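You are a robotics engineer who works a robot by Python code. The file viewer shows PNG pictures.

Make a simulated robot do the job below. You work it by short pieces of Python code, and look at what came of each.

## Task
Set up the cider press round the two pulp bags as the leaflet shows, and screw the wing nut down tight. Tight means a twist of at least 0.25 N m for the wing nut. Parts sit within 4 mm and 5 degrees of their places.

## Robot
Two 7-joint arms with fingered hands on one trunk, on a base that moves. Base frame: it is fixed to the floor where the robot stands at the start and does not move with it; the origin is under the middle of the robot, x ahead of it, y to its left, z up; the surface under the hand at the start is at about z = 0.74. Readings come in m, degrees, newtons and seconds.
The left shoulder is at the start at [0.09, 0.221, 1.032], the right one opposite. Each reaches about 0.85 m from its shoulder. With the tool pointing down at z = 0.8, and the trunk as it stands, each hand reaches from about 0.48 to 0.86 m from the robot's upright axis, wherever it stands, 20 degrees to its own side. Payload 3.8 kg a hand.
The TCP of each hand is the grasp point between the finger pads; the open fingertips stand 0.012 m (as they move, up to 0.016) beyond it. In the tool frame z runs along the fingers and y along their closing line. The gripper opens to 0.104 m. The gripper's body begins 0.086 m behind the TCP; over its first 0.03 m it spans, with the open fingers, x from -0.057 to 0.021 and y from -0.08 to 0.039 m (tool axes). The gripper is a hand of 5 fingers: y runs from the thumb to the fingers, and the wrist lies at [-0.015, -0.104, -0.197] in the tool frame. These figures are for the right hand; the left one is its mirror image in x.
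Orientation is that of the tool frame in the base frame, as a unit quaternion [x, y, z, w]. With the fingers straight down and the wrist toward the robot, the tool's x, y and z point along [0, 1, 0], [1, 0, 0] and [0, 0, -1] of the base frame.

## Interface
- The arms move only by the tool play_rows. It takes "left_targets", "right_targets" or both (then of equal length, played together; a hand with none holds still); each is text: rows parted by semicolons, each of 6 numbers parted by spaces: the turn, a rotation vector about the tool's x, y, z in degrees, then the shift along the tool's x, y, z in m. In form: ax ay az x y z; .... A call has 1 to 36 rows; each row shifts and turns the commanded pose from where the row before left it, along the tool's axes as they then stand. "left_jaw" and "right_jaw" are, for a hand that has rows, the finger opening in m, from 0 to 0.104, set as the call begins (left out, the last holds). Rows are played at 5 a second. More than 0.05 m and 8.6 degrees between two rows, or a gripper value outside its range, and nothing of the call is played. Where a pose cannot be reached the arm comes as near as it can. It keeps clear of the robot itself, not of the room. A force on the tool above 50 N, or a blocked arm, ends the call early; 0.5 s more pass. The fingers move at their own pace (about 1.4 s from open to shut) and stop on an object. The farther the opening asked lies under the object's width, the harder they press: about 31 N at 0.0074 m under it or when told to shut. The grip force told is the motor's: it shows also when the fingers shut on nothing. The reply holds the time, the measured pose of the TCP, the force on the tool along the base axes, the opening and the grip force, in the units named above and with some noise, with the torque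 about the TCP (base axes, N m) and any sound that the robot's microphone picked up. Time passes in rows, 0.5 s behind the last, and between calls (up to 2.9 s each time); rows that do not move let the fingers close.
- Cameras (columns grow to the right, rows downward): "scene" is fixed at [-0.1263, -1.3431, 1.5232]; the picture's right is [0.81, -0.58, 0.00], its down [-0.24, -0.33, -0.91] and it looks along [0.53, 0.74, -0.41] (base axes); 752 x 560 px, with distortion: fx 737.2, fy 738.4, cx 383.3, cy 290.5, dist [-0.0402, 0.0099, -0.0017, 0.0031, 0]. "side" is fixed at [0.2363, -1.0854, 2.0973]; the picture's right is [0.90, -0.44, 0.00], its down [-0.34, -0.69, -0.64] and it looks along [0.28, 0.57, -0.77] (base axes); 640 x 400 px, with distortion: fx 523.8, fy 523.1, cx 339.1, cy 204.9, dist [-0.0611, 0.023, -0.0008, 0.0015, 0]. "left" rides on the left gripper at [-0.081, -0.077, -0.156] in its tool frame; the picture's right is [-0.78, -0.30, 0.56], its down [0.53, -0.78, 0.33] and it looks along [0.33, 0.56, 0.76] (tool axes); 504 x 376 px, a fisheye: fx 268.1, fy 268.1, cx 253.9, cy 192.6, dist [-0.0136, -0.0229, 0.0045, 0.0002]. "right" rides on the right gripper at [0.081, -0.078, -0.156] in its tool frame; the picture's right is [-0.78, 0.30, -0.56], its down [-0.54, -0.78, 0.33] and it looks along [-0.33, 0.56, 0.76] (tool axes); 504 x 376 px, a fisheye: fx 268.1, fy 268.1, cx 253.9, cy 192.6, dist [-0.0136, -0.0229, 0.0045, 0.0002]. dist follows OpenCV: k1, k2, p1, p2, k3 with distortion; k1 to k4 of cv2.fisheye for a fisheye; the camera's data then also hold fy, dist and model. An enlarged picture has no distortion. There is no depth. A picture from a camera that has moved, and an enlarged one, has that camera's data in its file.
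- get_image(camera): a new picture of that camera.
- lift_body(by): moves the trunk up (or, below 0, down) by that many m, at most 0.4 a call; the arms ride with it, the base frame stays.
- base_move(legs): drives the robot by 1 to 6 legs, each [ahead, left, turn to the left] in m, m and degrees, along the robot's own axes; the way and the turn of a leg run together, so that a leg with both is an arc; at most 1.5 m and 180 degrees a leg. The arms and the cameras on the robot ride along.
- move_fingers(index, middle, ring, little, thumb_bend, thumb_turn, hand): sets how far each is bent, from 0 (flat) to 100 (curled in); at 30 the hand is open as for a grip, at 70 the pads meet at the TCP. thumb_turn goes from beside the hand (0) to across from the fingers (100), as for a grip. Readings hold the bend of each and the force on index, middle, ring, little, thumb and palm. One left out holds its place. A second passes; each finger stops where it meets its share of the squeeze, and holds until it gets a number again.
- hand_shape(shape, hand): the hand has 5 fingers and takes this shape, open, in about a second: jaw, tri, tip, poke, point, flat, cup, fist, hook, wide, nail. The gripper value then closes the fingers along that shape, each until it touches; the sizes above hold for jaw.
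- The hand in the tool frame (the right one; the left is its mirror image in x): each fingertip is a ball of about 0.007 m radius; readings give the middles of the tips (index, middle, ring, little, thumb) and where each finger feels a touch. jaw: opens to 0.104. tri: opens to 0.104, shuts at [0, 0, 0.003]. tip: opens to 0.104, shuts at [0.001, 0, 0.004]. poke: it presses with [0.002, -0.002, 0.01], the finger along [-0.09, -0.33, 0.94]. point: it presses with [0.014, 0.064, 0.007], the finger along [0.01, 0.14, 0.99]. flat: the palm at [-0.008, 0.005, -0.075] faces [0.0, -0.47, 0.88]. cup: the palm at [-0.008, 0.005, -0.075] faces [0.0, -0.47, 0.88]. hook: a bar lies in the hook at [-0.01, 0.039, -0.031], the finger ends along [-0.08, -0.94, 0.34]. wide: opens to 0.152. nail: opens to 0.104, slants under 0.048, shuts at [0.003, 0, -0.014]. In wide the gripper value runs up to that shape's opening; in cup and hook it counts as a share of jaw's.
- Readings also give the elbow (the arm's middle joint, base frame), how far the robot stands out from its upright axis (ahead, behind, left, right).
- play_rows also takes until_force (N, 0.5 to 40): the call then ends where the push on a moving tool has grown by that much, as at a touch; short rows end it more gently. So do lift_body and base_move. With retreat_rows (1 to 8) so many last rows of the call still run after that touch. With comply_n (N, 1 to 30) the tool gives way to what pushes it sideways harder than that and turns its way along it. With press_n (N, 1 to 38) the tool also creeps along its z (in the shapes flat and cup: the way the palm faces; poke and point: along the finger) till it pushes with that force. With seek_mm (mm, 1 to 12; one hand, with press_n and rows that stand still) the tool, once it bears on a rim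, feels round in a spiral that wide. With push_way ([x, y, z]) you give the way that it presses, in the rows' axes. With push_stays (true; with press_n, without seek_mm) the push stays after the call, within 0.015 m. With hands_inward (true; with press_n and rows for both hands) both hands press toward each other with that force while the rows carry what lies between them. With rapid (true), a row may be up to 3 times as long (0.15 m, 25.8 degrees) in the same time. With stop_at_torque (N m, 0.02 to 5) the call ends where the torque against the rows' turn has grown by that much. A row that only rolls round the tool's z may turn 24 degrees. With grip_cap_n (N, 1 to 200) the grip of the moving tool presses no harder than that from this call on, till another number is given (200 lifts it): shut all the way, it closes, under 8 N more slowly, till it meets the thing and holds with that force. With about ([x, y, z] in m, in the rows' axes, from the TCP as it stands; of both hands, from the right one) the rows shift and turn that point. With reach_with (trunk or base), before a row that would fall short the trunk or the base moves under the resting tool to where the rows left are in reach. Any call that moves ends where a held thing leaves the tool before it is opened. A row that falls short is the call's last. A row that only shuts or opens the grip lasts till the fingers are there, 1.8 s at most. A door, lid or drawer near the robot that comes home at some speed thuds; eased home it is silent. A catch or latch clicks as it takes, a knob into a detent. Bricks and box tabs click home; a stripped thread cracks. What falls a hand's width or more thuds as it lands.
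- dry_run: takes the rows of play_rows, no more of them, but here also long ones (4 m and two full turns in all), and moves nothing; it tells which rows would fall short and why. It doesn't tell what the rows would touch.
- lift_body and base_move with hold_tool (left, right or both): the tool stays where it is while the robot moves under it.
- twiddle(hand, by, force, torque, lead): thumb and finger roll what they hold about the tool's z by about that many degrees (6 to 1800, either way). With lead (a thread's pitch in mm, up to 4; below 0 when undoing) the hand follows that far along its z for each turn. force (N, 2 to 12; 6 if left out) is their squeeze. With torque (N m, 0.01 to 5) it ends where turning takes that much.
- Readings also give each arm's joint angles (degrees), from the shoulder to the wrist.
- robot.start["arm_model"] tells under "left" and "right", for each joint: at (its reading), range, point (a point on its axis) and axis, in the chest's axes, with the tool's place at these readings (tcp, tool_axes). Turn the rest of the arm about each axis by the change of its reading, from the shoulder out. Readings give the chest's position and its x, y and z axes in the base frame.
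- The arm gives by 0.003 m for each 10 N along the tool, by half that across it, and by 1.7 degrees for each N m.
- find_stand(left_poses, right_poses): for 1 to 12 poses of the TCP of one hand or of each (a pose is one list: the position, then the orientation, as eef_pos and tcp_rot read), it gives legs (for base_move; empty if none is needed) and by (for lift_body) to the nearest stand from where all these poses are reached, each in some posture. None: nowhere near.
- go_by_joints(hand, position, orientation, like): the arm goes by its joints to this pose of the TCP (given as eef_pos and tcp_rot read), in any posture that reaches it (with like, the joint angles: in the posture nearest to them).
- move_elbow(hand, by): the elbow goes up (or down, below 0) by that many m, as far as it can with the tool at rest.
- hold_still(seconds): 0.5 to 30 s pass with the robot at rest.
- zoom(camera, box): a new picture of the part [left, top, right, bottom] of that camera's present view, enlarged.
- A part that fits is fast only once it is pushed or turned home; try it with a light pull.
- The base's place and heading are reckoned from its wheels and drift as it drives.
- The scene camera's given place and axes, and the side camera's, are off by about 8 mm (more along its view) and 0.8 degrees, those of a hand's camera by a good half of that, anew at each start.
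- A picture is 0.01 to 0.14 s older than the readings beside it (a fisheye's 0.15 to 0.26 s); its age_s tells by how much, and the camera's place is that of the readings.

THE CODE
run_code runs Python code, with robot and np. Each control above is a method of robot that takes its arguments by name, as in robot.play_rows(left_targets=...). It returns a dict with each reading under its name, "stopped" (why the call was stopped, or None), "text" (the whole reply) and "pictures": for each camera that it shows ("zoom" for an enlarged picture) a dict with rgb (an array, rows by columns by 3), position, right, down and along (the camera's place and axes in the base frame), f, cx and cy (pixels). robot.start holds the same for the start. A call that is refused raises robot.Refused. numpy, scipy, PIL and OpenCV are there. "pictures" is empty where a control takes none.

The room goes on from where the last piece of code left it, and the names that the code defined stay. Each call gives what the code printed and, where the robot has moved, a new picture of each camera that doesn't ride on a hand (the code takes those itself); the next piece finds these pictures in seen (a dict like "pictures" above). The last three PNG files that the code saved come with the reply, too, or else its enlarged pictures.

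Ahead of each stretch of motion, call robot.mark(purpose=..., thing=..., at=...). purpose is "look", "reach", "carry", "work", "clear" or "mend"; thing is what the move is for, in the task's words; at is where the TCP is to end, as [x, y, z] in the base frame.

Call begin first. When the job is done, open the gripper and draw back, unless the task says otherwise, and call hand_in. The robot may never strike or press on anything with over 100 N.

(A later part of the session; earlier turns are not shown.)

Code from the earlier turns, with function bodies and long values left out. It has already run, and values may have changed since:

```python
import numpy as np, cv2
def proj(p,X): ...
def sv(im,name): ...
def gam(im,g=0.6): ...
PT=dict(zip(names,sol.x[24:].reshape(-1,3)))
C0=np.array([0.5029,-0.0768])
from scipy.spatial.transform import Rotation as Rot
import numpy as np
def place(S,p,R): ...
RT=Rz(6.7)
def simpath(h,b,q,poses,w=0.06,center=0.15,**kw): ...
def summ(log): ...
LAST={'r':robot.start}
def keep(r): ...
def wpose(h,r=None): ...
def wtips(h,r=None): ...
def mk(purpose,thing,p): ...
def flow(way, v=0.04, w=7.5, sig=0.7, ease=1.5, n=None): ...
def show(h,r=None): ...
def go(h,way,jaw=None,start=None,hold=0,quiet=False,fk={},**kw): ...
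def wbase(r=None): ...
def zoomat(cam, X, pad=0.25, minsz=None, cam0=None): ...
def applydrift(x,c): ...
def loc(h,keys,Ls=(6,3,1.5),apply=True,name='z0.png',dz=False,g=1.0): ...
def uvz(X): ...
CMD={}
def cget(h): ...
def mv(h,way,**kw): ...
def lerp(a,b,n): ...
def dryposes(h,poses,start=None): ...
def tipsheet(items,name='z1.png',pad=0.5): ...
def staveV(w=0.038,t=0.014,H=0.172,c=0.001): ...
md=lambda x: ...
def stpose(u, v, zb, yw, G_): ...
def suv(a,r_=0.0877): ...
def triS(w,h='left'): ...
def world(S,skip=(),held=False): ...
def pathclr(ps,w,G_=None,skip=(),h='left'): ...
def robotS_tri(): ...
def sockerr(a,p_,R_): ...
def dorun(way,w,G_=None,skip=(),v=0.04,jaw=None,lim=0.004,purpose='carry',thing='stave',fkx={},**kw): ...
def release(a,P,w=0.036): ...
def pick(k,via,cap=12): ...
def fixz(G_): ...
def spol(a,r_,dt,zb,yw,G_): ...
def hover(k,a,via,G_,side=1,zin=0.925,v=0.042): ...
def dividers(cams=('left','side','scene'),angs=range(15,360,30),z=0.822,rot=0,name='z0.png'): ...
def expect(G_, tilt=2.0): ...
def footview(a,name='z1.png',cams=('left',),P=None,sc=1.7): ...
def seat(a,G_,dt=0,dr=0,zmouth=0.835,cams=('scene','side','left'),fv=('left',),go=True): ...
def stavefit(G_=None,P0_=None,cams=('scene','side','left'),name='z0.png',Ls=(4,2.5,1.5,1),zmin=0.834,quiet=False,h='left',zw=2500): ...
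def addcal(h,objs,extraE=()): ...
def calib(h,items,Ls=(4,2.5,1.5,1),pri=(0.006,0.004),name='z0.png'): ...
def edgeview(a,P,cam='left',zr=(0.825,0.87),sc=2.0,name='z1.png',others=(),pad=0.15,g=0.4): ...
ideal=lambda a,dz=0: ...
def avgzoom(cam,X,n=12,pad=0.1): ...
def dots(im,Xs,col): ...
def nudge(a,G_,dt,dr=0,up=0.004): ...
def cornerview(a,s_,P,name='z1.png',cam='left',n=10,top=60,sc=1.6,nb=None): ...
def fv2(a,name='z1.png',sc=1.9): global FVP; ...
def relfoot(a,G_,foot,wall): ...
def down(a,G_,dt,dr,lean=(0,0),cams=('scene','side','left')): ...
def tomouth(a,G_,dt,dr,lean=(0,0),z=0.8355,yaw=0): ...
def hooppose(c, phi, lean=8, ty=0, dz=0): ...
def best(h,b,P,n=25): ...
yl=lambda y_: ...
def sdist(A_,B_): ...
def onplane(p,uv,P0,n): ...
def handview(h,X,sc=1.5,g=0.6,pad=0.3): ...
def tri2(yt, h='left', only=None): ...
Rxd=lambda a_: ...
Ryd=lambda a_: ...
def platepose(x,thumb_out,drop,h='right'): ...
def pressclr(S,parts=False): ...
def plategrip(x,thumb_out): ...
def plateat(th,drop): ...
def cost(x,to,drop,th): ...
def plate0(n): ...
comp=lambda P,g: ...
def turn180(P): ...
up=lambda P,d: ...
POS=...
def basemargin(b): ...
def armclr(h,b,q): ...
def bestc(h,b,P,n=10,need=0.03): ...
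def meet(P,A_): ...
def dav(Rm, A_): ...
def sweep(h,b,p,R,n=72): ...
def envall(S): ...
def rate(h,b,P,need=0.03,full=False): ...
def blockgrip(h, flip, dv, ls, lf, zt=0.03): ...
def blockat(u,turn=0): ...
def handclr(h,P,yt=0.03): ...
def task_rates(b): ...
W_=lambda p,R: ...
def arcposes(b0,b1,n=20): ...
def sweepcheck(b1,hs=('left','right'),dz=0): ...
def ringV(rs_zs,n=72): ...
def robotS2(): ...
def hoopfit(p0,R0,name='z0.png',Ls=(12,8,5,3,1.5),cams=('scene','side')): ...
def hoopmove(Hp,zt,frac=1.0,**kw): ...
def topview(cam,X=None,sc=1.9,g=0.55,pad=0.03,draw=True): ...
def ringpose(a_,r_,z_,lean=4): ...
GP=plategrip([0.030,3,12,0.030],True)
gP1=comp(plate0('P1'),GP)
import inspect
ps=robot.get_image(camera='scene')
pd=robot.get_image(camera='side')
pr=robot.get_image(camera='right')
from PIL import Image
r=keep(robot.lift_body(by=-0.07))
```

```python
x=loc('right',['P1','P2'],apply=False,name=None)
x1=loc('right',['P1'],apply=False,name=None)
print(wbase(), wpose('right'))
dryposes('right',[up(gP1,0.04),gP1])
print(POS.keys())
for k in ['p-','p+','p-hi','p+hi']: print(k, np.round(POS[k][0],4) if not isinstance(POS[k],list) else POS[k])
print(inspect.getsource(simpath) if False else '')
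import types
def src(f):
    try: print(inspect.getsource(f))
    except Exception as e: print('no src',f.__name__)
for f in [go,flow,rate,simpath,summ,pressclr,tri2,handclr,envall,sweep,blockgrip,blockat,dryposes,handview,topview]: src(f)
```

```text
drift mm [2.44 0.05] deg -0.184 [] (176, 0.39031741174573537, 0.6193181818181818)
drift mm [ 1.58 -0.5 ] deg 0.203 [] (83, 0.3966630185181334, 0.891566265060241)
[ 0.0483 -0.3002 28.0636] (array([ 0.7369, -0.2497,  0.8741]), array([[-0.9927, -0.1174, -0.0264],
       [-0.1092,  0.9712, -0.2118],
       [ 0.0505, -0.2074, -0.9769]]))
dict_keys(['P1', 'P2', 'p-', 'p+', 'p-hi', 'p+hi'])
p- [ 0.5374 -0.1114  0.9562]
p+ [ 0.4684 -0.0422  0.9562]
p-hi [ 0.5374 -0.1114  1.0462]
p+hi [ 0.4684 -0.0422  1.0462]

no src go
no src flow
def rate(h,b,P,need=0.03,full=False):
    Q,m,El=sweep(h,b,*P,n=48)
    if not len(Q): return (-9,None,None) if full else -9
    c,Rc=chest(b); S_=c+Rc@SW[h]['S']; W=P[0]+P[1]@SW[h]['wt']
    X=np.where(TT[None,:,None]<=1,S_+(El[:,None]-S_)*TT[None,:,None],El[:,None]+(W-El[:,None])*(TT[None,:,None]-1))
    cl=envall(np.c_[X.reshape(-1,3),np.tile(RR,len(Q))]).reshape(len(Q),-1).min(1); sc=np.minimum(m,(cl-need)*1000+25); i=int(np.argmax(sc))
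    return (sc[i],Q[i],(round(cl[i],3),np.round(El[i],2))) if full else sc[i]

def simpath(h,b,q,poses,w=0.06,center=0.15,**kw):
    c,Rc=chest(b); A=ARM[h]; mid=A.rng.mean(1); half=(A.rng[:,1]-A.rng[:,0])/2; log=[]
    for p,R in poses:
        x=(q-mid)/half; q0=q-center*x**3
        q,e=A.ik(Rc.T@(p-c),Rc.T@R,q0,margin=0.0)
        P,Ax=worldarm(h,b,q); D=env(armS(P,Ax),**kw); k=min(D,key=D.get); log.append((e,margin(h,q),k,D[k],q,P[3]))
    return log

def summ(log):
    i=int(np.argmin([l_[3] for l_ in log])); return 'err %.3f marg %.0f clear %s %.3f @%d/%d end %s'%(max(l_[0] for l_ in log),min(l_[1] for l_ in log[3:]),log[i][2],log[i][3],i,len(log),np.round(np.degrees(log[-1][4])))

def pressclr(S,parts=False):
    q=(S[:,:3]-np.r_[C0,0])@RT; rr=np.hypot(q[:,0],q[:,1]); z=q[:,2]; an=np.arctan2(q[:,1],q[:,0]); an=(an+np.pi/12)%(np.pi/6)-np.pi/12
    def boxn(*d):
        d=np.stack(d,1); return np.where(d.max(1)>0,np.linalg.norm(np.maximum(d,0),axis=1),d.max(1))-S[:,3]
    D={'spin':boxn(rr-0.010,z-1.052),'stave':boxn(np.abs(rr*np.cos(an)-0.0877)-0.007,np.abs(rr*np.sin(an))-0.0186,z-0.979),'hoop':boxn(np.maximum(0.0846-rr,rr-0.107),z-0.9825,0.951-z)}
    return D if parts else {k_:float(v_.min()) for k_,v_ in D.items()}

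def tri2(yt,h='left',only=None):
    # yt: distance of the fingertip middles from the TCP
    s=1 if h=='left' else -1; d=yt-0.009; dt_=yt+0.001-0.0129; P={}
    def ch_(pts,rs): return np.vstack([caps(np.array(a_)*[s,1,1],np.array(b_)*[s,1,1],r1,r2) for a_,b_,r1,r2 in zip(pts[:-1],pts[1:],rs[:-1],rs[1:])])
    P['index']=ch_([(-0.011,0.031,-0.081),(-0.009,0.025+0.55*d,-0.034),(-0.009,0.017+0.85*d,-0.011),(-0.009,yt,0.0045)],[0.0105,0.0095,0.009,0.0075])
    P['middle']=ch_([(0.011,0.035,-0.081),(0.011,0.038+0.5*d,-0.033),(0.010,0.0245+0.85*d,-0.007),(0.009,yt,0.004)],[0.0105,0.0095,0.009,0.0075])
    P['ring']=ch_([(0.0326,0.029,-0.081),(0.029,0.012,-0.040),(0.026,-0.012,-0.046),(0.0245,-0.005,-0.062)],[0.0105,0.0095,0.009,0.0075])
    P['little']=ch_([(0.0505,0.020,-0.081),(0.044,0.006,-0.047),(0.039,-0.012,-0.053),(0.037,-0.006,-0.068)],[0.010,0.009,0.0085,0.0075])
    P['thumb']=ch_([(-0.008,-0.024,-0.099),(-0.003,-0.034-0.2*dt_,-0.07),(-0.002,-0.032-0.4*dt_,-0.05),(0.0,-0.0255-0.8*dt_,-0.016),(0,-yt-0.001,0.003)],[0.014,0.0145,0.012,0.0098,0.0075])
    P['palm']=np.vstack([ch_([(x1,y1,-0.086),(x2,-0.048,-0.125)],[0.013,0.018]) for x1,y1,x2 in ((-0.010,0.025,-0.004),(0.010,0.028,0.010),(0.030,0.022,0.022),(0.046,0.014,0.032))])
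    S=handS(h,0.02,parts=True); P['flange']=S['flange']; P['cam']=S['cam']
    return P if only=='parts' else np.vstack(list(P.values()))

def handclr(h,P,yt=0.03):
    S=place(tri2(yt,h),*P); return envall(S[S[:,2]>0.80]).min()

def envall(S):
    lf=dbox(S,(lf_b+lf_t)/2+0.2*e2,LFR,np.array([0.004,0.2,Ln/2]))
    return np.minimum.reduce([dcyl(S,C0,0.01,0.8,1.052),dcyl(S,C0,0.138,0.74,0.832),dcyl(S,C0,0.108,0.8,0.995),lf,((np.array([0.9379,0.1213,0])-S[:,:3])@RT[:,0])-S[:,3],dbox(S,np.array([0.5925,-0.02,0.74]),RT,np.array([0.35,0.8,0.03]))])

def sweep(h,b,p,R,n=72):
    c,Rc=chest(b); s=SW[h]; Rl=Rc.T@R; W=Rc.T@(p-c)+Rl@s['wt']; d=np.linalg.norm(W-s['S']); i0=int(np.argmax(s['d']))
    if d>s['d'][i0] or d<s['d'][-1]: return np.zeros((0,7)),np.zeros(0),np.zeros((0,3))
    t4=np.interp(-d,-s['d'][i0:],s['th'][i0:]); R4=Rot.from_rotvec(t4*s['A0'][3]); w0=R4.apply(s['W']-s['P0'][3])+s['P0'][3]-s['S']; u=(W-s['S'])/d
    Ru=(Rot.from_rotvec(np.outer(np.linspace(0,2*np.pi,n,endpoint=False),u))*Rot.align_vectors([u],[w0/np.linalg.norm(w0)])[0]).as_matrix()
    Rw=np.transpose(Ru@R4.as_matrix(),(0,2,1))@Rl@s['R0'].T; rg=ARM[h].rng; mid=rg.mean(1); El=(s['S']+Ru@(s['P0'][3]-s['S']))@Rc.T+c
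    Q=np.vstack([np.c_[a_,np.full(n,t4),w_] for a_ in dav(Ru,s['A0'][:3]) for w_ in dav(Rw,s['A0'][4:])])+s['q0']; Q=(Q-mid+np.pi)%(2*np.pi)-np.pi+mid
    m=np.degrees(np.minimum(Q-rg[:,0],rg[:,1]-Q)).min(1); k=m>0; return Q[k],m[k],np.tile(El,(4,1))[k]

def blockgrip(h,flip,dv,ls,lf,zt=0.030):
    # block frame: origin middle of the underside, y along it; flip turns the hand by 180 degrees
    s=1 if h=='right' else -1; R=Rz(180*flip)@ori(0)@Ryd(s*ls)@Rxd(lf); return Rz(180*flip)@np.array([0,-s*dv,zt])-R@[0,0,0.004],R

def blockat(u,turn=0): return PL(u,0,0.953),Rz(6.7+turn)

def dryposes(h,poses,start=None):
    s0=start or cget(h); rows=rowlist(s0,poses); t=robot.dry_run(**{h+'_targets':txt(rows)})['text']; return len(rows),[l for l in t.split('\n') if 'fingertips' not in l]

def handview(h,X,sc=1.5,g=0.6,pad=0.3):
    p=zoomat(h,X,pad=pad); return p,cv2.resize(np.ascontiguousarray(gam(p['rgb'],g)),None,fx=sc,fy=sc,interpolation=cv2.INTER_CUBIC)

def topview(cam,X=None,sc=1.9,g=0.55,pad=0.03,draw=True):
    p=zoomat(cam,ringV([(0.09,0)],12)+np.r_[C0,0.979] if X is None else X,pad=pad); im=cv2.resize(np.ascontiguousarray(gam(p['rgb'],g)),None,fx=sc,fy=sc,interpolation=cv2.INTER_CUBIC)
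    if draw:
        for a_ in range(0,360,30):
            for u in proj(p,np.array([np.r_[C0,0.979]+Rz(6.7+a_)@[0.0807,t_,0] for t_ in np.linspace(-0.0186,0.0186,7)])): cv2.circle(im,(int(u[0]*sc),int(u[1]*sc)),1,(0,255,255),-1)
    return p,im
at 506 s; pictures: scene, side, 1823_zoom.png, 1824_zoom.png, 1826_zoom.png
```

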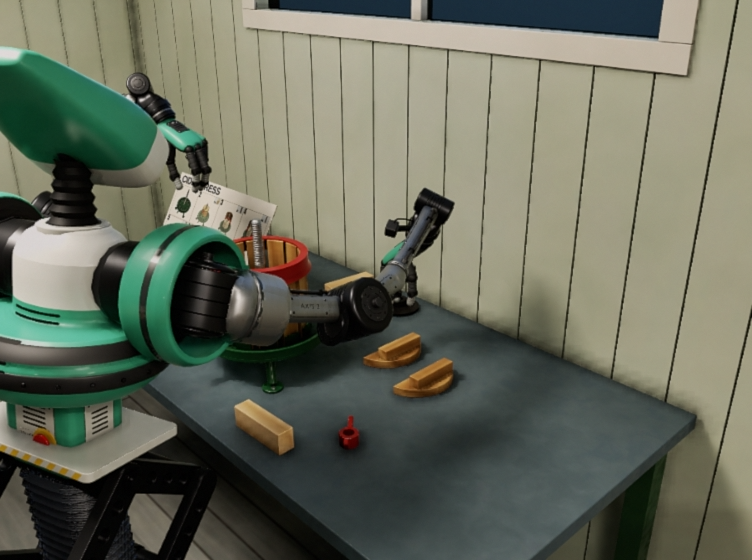

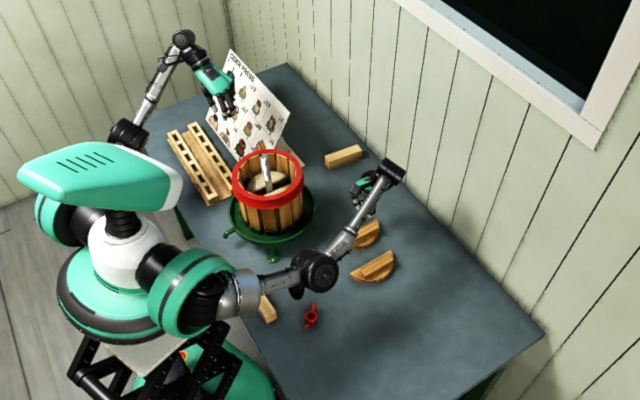

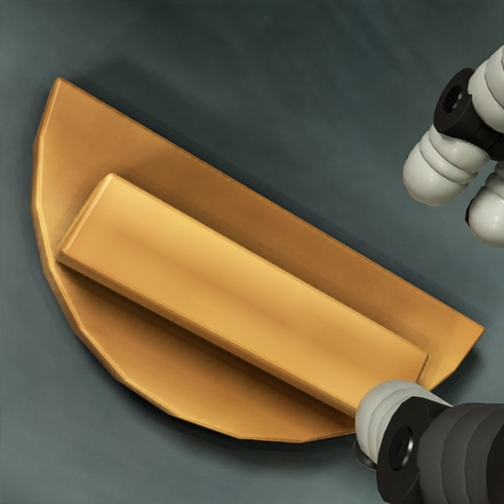

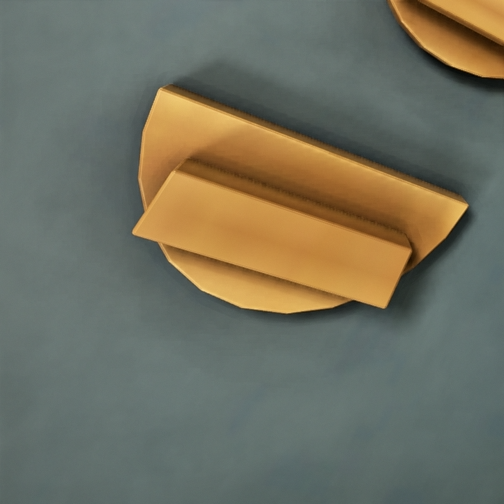

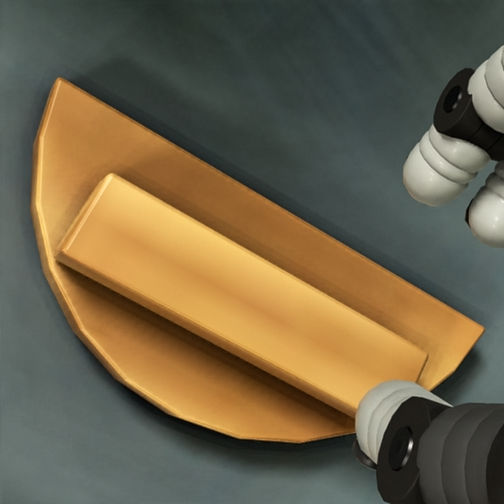

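```python
applydrift(np.array([0.0015,-0.0002,np.radians(-0.1)]),wpose('right')[0])
print(dryposes('right',[up(gP1,0.04),gP1]))
mk('reach','half plate',gP1[0])
r=mv('right',[up(gP1,0.05),(up(gP1,0.02)[0],gP1[1],0.012),(gP1[0],gP1[1],0.006)],jaw=0.038,fk=dict(v=0.022))
print(r['right_fingertips']); print(wtips('right')[[0,1,4]]-plate0('P1')[0])
pp=robot.get_image(camera='right'); sv(cv2.resize(pp['pictures']['right']['rgb'],None,fx=2,fy=2),'z0.png')
tipsheet([('scene','right',[0,1,4]),('side','right',[0,1,4])],pad=1.0)
```

```text
(2, ['every row is in reach'])
right t=508.5 stop: None p [ 0.7633 -0.2487  0.7737] yaw 96.7 z [-0.029 -0.21  -0.977] F [-0.5, 0.3, 1.3] M [0.06, -0.01, 0.0] w 0.0375 g 0.0 [1.1, 0.5, 0.0, 0.0, 0.1, 0.0] q [76.0, 18.3, -23.2, 25.9, 53.7, -85.6, -75.5] 
   >> right_touch: [[0.0053, 0.0282, 0.0124], [-0.0131, 0.0242, 0.0115], -, -, -]
   >> right joints allow a turn about the tool's z of: [150.0, 0.0]
   >> stops so far: 2
[[0.0096, 0.0263, 0.0043], [-0.009, 0.0264, 0.0037], [-0.0256, -0.0065, -0.0554], [-0.0358, -0.0084, -0.0621], [-0.0002, -0.0266, 0.0028]]
[[ 0.0227 -0.004   0.0256]
 [ 0.0412 -0.0018  0.0252]
 [ 0.0385 -0.0541  0.0374]]
scene right (561, 752, 3) [[305.0, 285.0], [347.0, 266.0], [446.0, 297.0]] px/mm 3.177308714134603
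side right (397, 640, 3) [[278.0, 179.0], [312.0, 162.0], [362.0, 231.0]] px/mm 2.1914088545388344
at 509 s; pictures: scene, side, z0.png, z1.png
```

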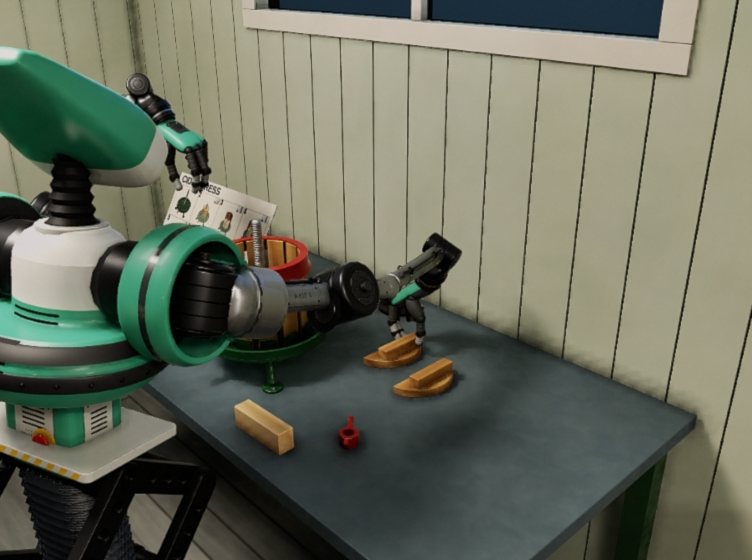

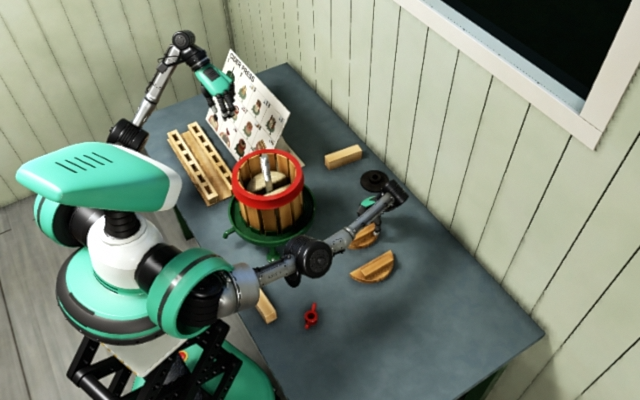

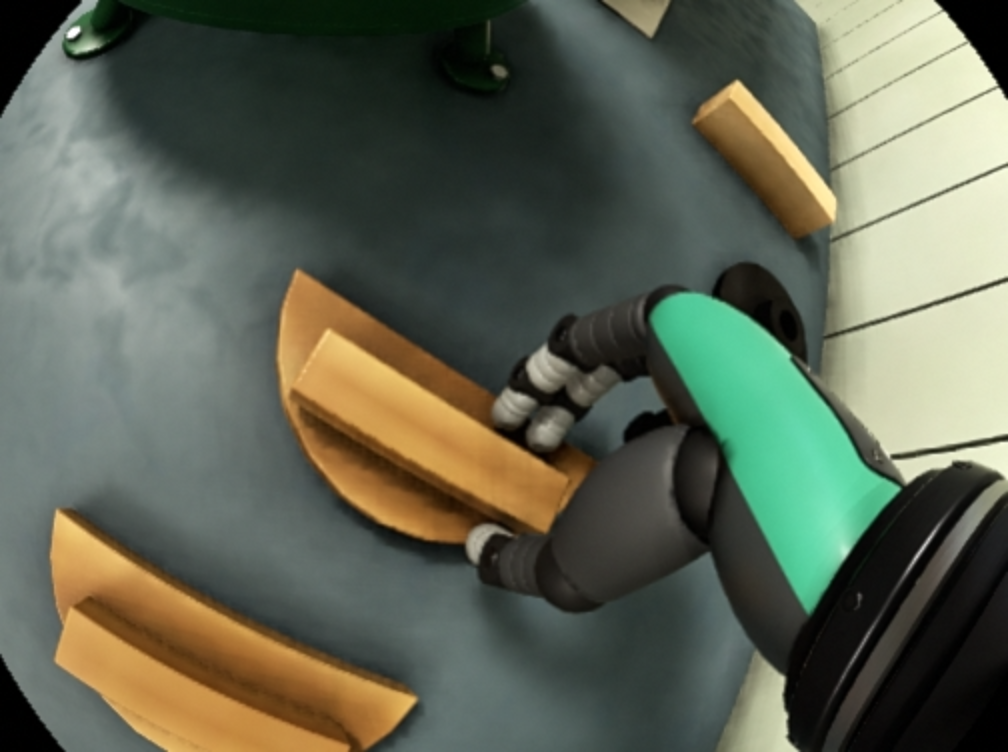

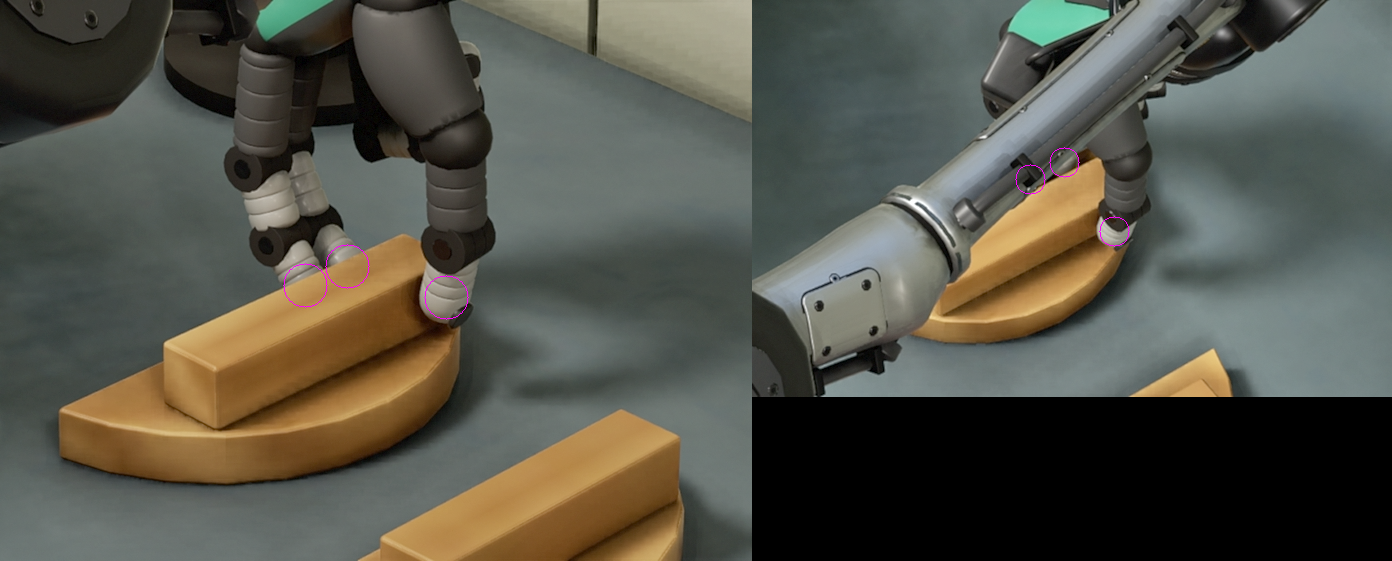

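```python
mk('reach','half plate',gP1[0])
g1=up(gP1,-0.0015)
r=mv('right',[(g1[0],g1[1],0.0005)],jaw=0.0,grip_cap_n=20,hold=2)
print(r['right_fingertips'], r.get('right_touch')); print((wtips('right')[[0,1,4]]-plate0('P1')[0])@plate0('P1')[1])
tipsheet([('scene','right',[0,1,4]),('right','right',[0,1,4])],pad=1.0)
```

```text
right t=510.9 stop: None p [ 0.7625 -0.2484  0.7726] yaw 96.6 z [-0.031 -0.21  -0.977] F [0.7, 0.9, 1.3] M [0.09, -0.02, -0.03] w 0.02 g 19.8 [10.4, 7.7, 0.0, 0.0, 17.7, 0.0] q [75.3, 18.5, -23.1, 26.9, 53.7, -85.8, -75.1] 
   >> left_mean force: [0.0, 0.23, -0.02]
   >> right_mean force: [0.81, 0.15, 0.88]
   >> right_touch: [[0.0084, 0.0122, 0.0042], [-0.0094, 0.0101, 0.0041], -, -, [-0.0003, -0.014, 0.0018]]
   >> right joints allow a turn about the tool's z of: [160.0, 0.0]
   >> stops so far: 2
[[0.0092, 0.0157, 0.0042], [-0.0094, 0.0168, 0.0026], [-0.0251, -0.0047, -0.0651], [-0.0366, -0.006, -0.0705], [-0.0002, -0.0184, 0.0027]] [[0.0084, 0.0122, 0.0042], [-0.0094, 0.0101, 0.0041], None, None, [-0.0003, -0.014, 0.0018]]
[[ 0.0219 -0.0164  0.0268]
 [ 0.0406 -0.0151  0.0271]
 [ 0.0316 -0.0495  0.0348]]
scene right (561, 752, 3) [[327.0, 286.0], [367.0, 264.0], [424.0, 290.0]] px/mm 3.1919501946646167
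right right (504, 504, 3) [[204.0, 118.0], [310.0, 173.0], [187.0, 366.0]] px/mm 7.008249805592445
at 511 s; pictures: scene, side, z1.png
```

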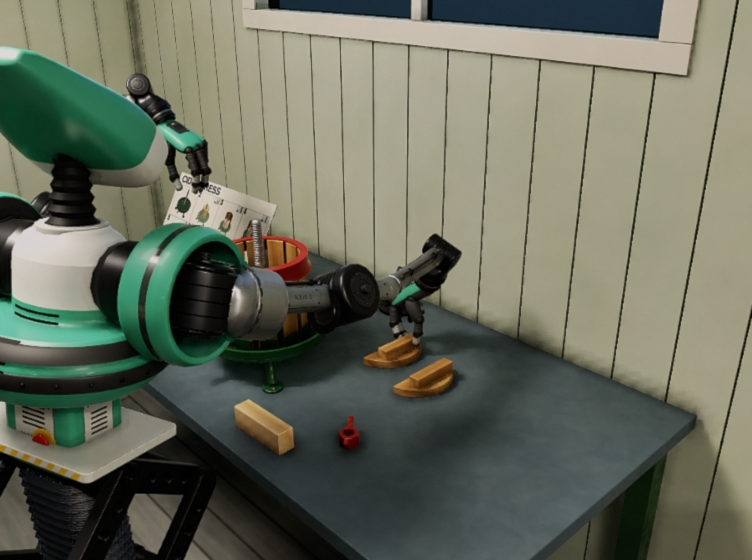

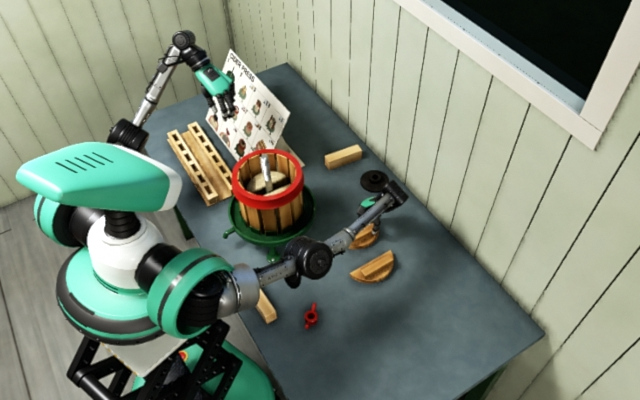

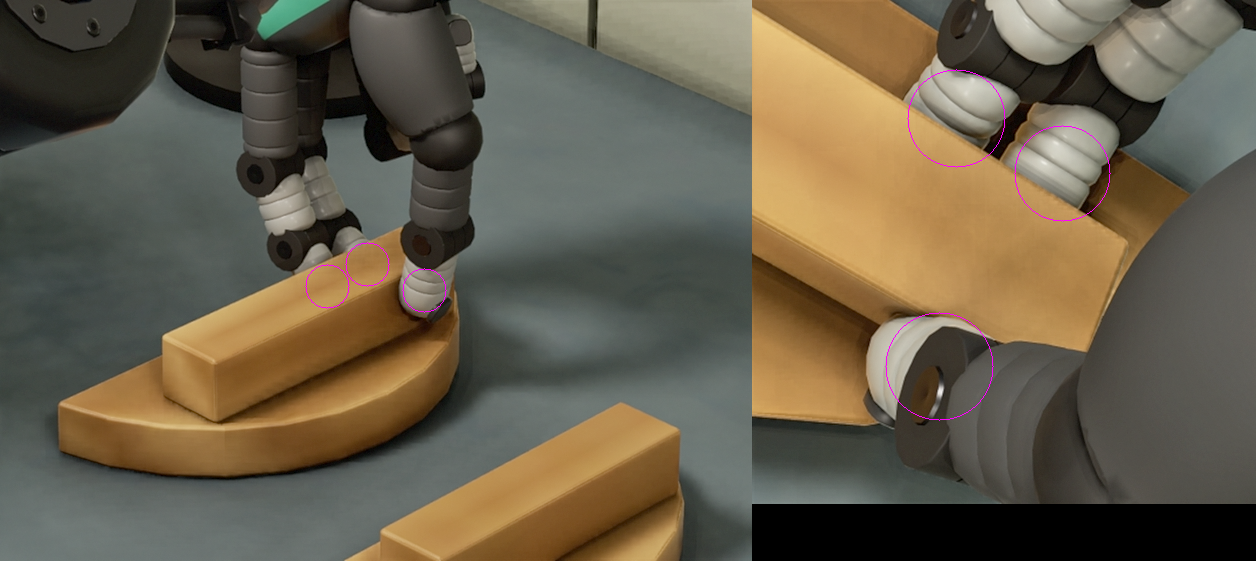

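```python
def plateV():
    # outline points of a half plate in its own frame
    R_=0.077; a0=np.arcsin(0.012/R_); an=np.linspace(a0,np.pi-a0,41)
    arc_=np.c_[R_*np.cos(an),0.012-R_*np.sin(an)]
    fl=np.c_[np.linspace(-0.076,0.076,31),np.zeros(31)]
    o=np.vstack([arc_,fl]); return np.vstack([np.c_[o,np.full(len(o),z)] for z in (0,0.008,0.016)])
PV=plateV()
def plate_clr(pb,Rb):
    X=PV@Rb.T+pb; return pressclr(np.c_[X,np.zeros(len(X))])
def report_place(pb,Rb,G,yt=0.0172,h='right'):
    P=comp((pb,Rb),G); S=tri2(yt,h,'parts'); out={}
    for k_,s_ in S.items():
        c_=pressclr(place(s_,*P)); k2=min(c_,key=c_.get)
        if c_[k2]<0.012: out[k_]=(k2,round(c_[k2]*1e3,1))
    return {k_:round(v_*1e3,1) for k_,v_ in plate_clr(pb,Rb).items()},out
for drop in (0.09,0.07,0.05,0.03,0.015,0.0):
    print(drop,report_place(*plateat(12,drop),GP))
print('open',report_place(*plateat(12,0),GP,0.021))
hov=comp(plateat(12,0.085),GP); print(hov, np.round(hov[1][:,2],3))
s=cget('right'); way=[(s[0]+[0,0,0.03],s[1],0.012),(s[0]+[-0.02,0.0,0.16],s[1]),(hov[0]+RT@[0.07,-0.045,0.02],hov[1]),(hov[0]+RT@[0.004,-0.008,0.005],hov[1],0.015),hov]
ps_=flow([s]+way,v=0.035); print(len(ps_))
print(summ(simpath('right',wbase(),np.radians(LAST['r']['right_joint angles']),ps_)))
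Gi=(-GP[1].T@GP[0],GP[1].T)
for P in ps_:
    pb,Rb=comp(P,Gi); X=PV@Rb.T+pb; print(np.round(P[0],3),round(envall(np.c_[X,np.zeros(len(X))]).min(),3),{k_:round(v_,3) for k_,v_ in plate_clr(pb,Rb).items()},round(min(pressclr(place(tri2(0.017,'right'),*P)).values()),3))
print(dryposes('right',ps_))
```

```text
0.09 ({'spin': 1.5, 'stave': 26.4, 'hoop': 23.6}, {'index': ('spin', 3.6)})
0.07 ({'spin': 1.5, 'stave': 7.6, 'hoop': 7.5}, {'index': ('spin', 3.0)})
0.05 ({'spin': 1.5, 'stave': 2.3, 'hoop': 6.2}, {'index': ('spin', 3.0)})
0.03 ({'spin': 1.5, 'stave': 2.3, 'hoop': 6.2}, {'index': ('spin', 3.0), 'palm': ('spin', 7.2)})
0.015 ({'spin': 1.5, 'stave': 2.3, 'hoop': 7.8}, {'index': ('spin', 3.0), 'thumb': ('stave', 8.1), 'palm': ('spin', 3.8)})
0.0 ({'spin': 1.5, 'stave': 2.3, 'hoop': 11.7}, {'index': ('spin', 3.0), 'ring': ('stave', 10.9), 'little': ('hoop', 3.4), 'thumb': ('stave', 4.4), 'palm': ('spin', 2.8)})
open ({'spin': 1.5, 'stave': 2.3, 'hoop': 11.7}, {'index': ('spin', 2.9), 'ring': ('stave', 10.9), 'little': ('hoop', 3.4), 'thumb': ('stave', 2.3), 'palm': ('spin', 2.8)})
(array([ 0.5374, -0.1113,  1.0396]), array([[-0.9931, -0.1174, -0.0034],
       [-0.1057,  0.9061, -0.4097],
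       [ 0.0512, -0.4065, -0.9122]])) [-0.003 -0.41  -0.912]
20
err 0.000 marg 0 clear wall 0.150 @1/20 end [  95.   20.  -55.   79.   83. -109.  -11.]
[ 0.761 -0.249  0.775] -0.029 {'spin': 0.203, 'stave': 0.117, 'hoop': 0.221} 0.163
[ 0.761 -0.249  0.786] -0.018 {'spin': 0.203, 'stave': 0.117, 'hoop': 0.212} 0.163
[ 0.761 -0.249  0.8  ] -0.004 {'spin': 0.203, 'stave': 0.117, 'hoop': 0.199} 0.163
[ 0.758 -0.249  0.824] 0.02 {'spin': 0.201, 'stave': 0.115, 'hoop': 0.179} 0.163
[ 0.753 -0.249  0.855] 0.051 {'spin': 0.198, 'stave': 0.112, 'hoop': 0.152} 0.153
[ 0.748 -0.249  0.888] 0.07 {'spin': 0.194, 'stave': 0.109, 'hoop': 0.126} 0.147
[ 0.741 -0.246  0.919] 0.08 {'spin': 0.188, 'stave': 0.102, 'hoop': 0.103} 0.14
[ 0.726 -0.237  0.945] 0.073 {'spin': 0.171, 'stave': 0.087, 'hoop': 0.078} 0.125
[ 0.706 -0.221  0.966] 0.05 {'spin': 0.148, 'stave': 0.063, 'hoop': 0.051} 0.104
[ 0.686 -0.205  0.987] 0.025 {'spin': 0.123, 'stave': 0.039, 'hoop': 0.026} 0.082
[ 0.665 -0.189  1.007] 0.002 {'spin': 0.1, 'stave': 0.015, 'hoop': 0.003} 0.063
[ 0.644 -0.173  1.028] -0.006 {'spin': 0.077, 'stave': 0.01, 'hoop': 0.007} 0.052
[ 0.624 -0.158  1.046] 0.012 {'spin': 0.057, 'stave': 0.028, 'hoop': 0.025} 0.051
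[ 0.607 -0.147  1.056] 0.021 {'spin': 0.045, 'stave': 0.037, 'hoop': 0.034} 0.055
[ 0.593 -0.14   1.056] 0.021 {'spin': 0.037, 'stave': 0.037, 'hoop': 0.033} 0.055
[ 0.58  -0.135  1.053] 0.018 {'spin': 0.03, 'stave': 0.034, 'hoop': 0.031} 0.052
[ 0.567 -0.129  1.05 ] 0.015 {'spin': 0.023, 'stave': 0.031, 'hoop': 0.028} 0.037
[ 0.554 -0.123  1.047] 0.012 {'spin': 0.015, 'stave': 0.028, 'hoop': 0.025} 0.023
[ 0.542 -0.115  1.042] 0.006 {'spin': 0.006, 'stave': 0.023, 'hoop': 0.02} 0.008
[ 0.537 -0.111  1.04 ] 0.001 {'spin': 0.001, 'stave': 0.022, 'hoop': 0.019} 0.003
(20, ['every row is in reach'])
at 511 s; pictures: scene, side
```

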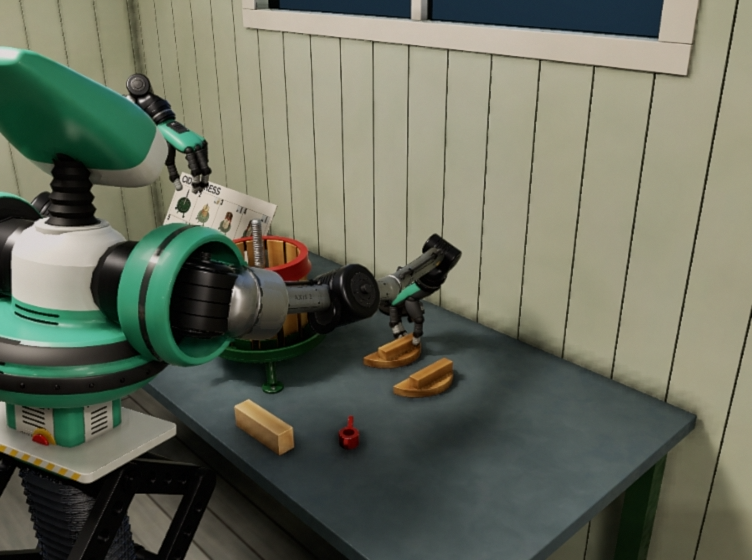

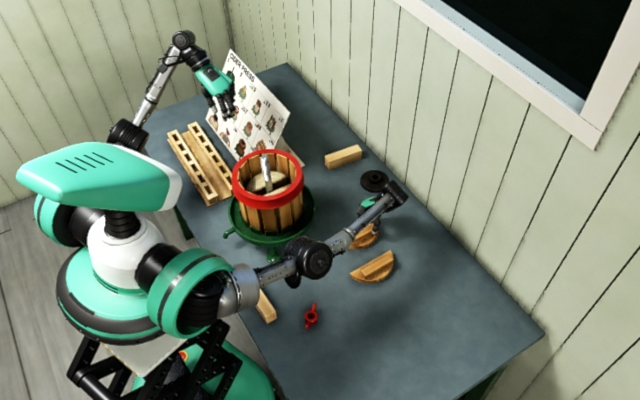

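```python
hov=comp(plateat(12,0.085),GP); hov=(hov[0]+RT@[0.0,-0.006,0],hov[1])
s=cget('right'); way=[(s[0]+[0,0,0.03],s[1],0.012),(s[0]+[-0.025,0.0,0.22],s[1]),(hov[0]+RT@[0.10,-0.06,0.025],lerp(s,hov,0.7)[1]),(hov[0]+RT@[0.012,-0.012,0.008],hov[1],0.015),hov]
ps_=flow([s]+way,v=0.035); print(len(ps_))
for P in ps_[6:]:
    pb,Rb=comp(P,Gi); print(np.round(P[0],3),{k_:round(v_,3) for k_,v_ in plate_clr(pb,Rb).items()},round(min(pressclr(place(tri2(0.017,'right'),*P)).values()),3))
print(dryposes('right',ps_))
mk('carry','half plate',hov[0])
r=mv('right',way,fk=dict(v=0.035))
pp=robot.get_image(camera='right'); sv(cv2.resize(pp['pictures']['right']['rgb'],None,fx=2,fy=2),'z0.png')
```

```text
Traceback (most recent call last):
  File "code281", line 2, in <module>
    s=cget('right'); way=[(s[0]+[0,0,0.03],s[1],0.012),(s[0]+[-0.025,0.0,0.22],s[1]),(hov[0]+RT@[0.10,-0.06,0.025],lerp(s,hov,0.7)[1]),(hov[0]+RT@[0.012,-0.012,0.008],hov[1],0.015),hov]
                                                                                                                   ~~~~^^^^^^^^^^^
  File "code126", line 4, in lerp
    sl=Slerp([0,1],Rot.from_matrix([a[1],b[1]])); return [(a[0]+(b[0]-a[0])*t,sl(t).as_matrix()) for t in np.linspace(0,1,n+1)[1:]]
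                                                                                                          ~~~~~~~~~~~^^^^^^^^^
TypeError: 'float' object cannot be interpreted as an integer
at 511 s; pictures: none, as the robot has not moved
```

```python
from scipy.spatial.transform import Slerp
def Rmix(Ra,Rb,t): return Slerp([0,1],Rot.from_matrix([Ra,Rb]))(t).as_matrix()
s=cget('right'); way=[(s[0]+[0,0,0.03],s[1],0.012),(s[0]+[-0.025,0.0,0.22],s[1]),(hov[0]+RT@[0.10,-0.06,0.025],Rmix(s[1],hov[1],0.6)),(hov[0]+RT@[0.012,-0.012,0.008],hov[1],0.015),hov]
ps_=flow([s]+way,v=0.035); print(len(ps_)); mn=9
for i,P in enumerate(ps_):
    pb,Rb=comp(P,Gi); c_=plate_clr(pb,Rb); mn=min(mn,c_['hoop'])
    if i>6: print(np.round(P[0],3),{k_:round(v_,3) for k_,v_ in c_.items()},round(min(pressclr(place(tri2(0.017,'right'),*P)).values()),3))
d=dryposes('right',ps_); print(d)
assert mn>0.015 and 'every row' in d[1][0]
mk('carry','half plate',hov[0])
r=mv('right',way,fk=dict(v=0.035))
pp=robot.get_image(camera='right'); sv(cv2.resize(pp['pictures']['right']['rgb'],None,fx=2,fy=2),'z0.png')
```

```text
21
[ 0.739 -0.248  0.964] {'spin': 0.188, 'stave': 0.103, 'hoop': 0.091} 0.146
[ 0.728 -0.241  0.993] {'spin': 0.175, 'stave': 0.091, 'hoop': 0.078} 0.138
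[ 0.709 -0.224  1.013] {'spin': 0.151, 'stave': 0.066, 'hoop': 0.054} 0.119
[ 0.687 -0.204  1.031] {'spin': 0.122, 'stave': 0.041, 'hoop': 0.029} 0.098
[ 0.665 -0.184  1.048] {'spin': 0.094, 'stave': 0.034, 'hoop': 0.029} 0.083
[ 0.645 -0.168  1.06 ] {'spin': 0.072, 'stave': 0.043, 'hoop': 0.04} 0.074
[ 0.63  -0.159  1.062] {'spin': 0.059, 'stave': 0.045, 'hoop': 0.041} 0.067
[ 0.616 -0.154  1.059] {'spin': 0.051, 'stave': 0.042, 'hoop': 0.039} 0.061
[ 0.602 -0.148  1.057] {'spin': 0.044, 'stave': 0.039, 'hoop': 0.036} 0.057
[ 0.588 -0.143  1.054] {'spin': 0.038, 'stave': 0.037, 'hoop': 0.033} 0.054
[ 0.575 -0.137  1.052] {'spin': 0.031, 'stave': 0.034, 'hoop': 0.03} 0.047
[ 0.561 -0.131  1.049] {'spin': 0.024, 'stave': 0.03, 'hoop': 0.027} 0.032
[ 0.545 -0.122  1.043] {'spin': 0.013, 'stave': 0.024, 'hoop': 0.021} 0.012
[ 0.538 -0.117  1.04 ] {'spin': 0.008, 'stave': 0.022, 'hoop': 0.018} 0.004
(21, ['every row is in reach'])
right t=515.5 stop: None p [ 0.5388 -0.1162  1.0385] yaw 97.6 z [-0.008 -0.405 -0.914] F [-0.3, 0.2, -1.3] M [0.03, -0.03, -0.02] w 0.0197 g 19.9 [8.8, 8.7, 0.0, 0.0, 17.3, 0.0] q [99.6, 23.8, -62.5, 80.2, 90.3, -104.3, -10.9] 
   >> right_touch: [[0.0097, 0.0108, 0.0035], [-0.0088, 0.0118, 0.0042], -, -, [-0.0014, -0.0134, 0.002]]
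   >> right joints allow a turn about the tool's z of: [150.0, -50.0]
   >> stops so far: 2
at 516 s; pictures: scene, side, z0.png
```

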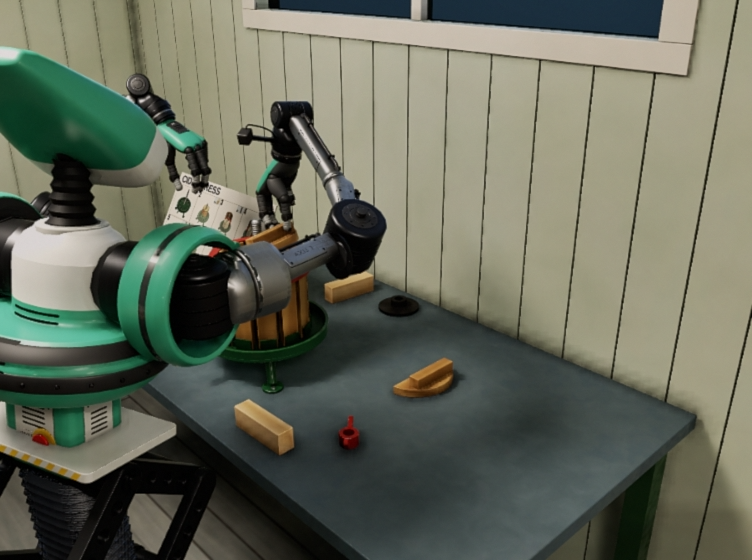

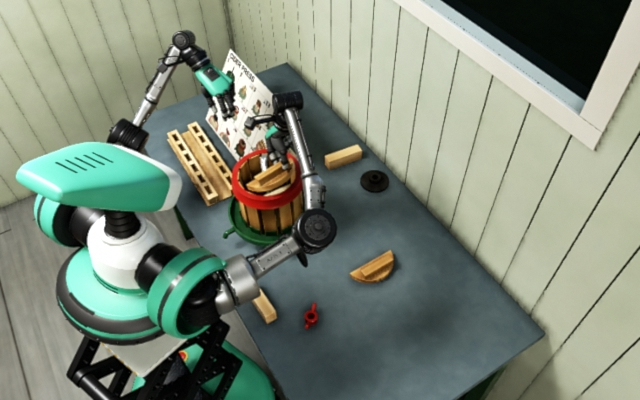

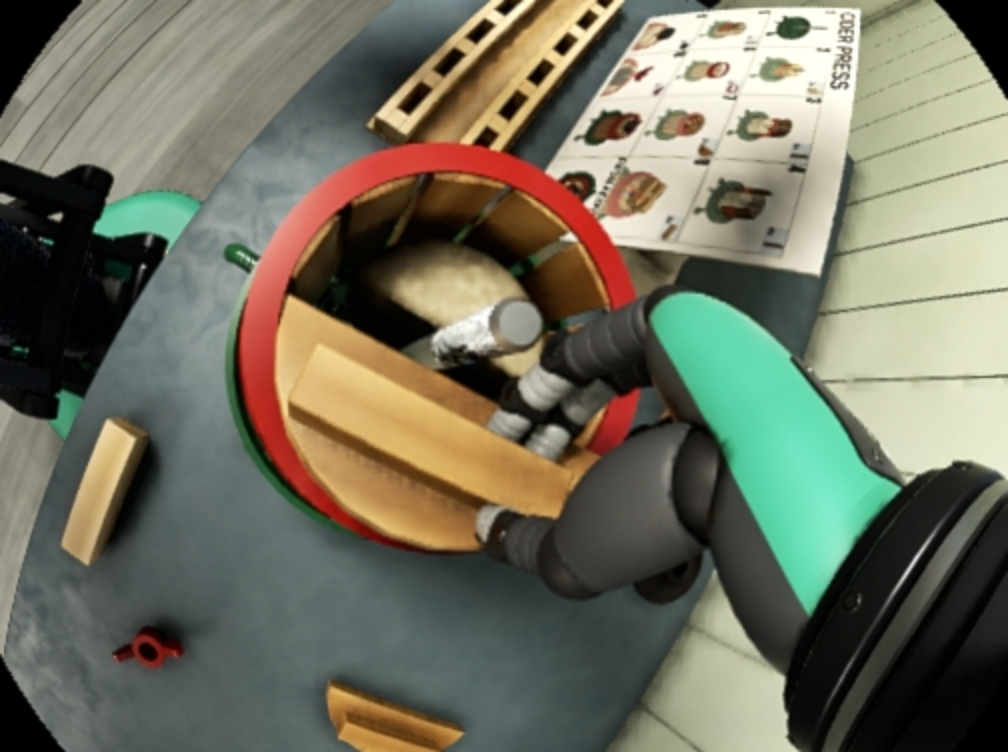

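```python
def line_(a,b,n): a,b=np.array(a,float),np.array(b,float); return np.c_[np.linspace(a,b,n),np.tile((b-a)/np.linalg.norm(b-a),(n,1))]
def plateE(zs=(0.016,)):
    R_=0.077; a0=np.arcsin(0.012/R_); an=np.linspace(a0,np.pi-a0,50); E={}
    for z in (0,0.016):
        E['arc%d'%(z*1e3)]=np.c_[R_*np.cos(an),0.012-R_*np.sin(an),np.full(50,z),-np.sin(an),-np.cos(an),np.zeros(50)]
        E['flat%d'%(z*1e3)]=line_((-0.076,0,z),(0.076,0,z),40)
    for nm,y in (('bi',-0.0205),('bo',-0.0435)):
        E[nm]=line_((-0.051,y,0.038),(0.051,y,0.038),28); E[nm+'l']=line_((-0.051,y,0.016),(0.051,y,0.016),28)
    for nm,x in (('b-',-0.051),('b+',0.051)): E[nm]=line_((x,-0.0205,0.038),(x,-0.0435,0.038),8)
    return E
PE=plateE()
def Eat(E,pb,Rb): return np.c_[E[:,:3]@Rb.T+pb,E[:,3:]@Rb.T]
def drawE(p,Es,sc=1.5,g=0.7,cols=((0,255,255),(255,0,255),(0,255,0))):
    im=cv2.resize(np.ascontiguousarray(gam(p['rgb'],g)),None,fx=sc,fy=sc,interpolation=cv2.INTER_CUBIC)
    for E,c_ in zip(Es,cols):
        for u in proj(p,E[:,:3]):
            if np.all(np.isfinite(u)) and np.abs(u).max()<1e4: cv2.circle(im,(int(round((u[0]+0.5)*sc-0.5)),int(round((u[1]+0.5)*sc-0.5))),1,c_,-1)
    return im
def circE(r_,z,n=60,c=None):
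    an=np.linspace(0,2*np.pi,n,endpoint=False); c=C0 if c is None else c; return np.c_[c[0]+r_*np.cos(an),c[1]+r_*np.sin(an),np.full(n,z),-np.sin(an),np.cos(an),np.zeros(n)]
Gcur=GP
pb,Rb=comp(wpose('right'),Gi); print(uvz(pb))
Eall=np.vstack([PE[k] for k in ('arc16','flat16','bi','bo','b-','b+')])
cage=np.vstack([circE(0.0846,0.982),circE(0.101,0.982),circE(0.01,1.052,20)])
X=Eat(Eall,pb,Rb)
ph=zoomat('right',np.vstack([X[:,:3],cage[:,:3]]),pad=0.02); psd=zoomat('side',np.vstack([X[:,:3],cage[:,:3]]),pad=0.05); psc=zoomat('scene',X[:,:3],pad=0.15)
sv(drawE(ph,[X,cage],sc=2.2),'z0.png'); sv(drawE(psd,[X,cage],sc=2.4),'z1.png'); sv(drawE(psc,[X,cage],sc=1.6),'z2.png')
```

```text
[ 0.0006 -0.0197  0.9991]
at 516 s; pictures: z0.png, z1.png, z2.png
```

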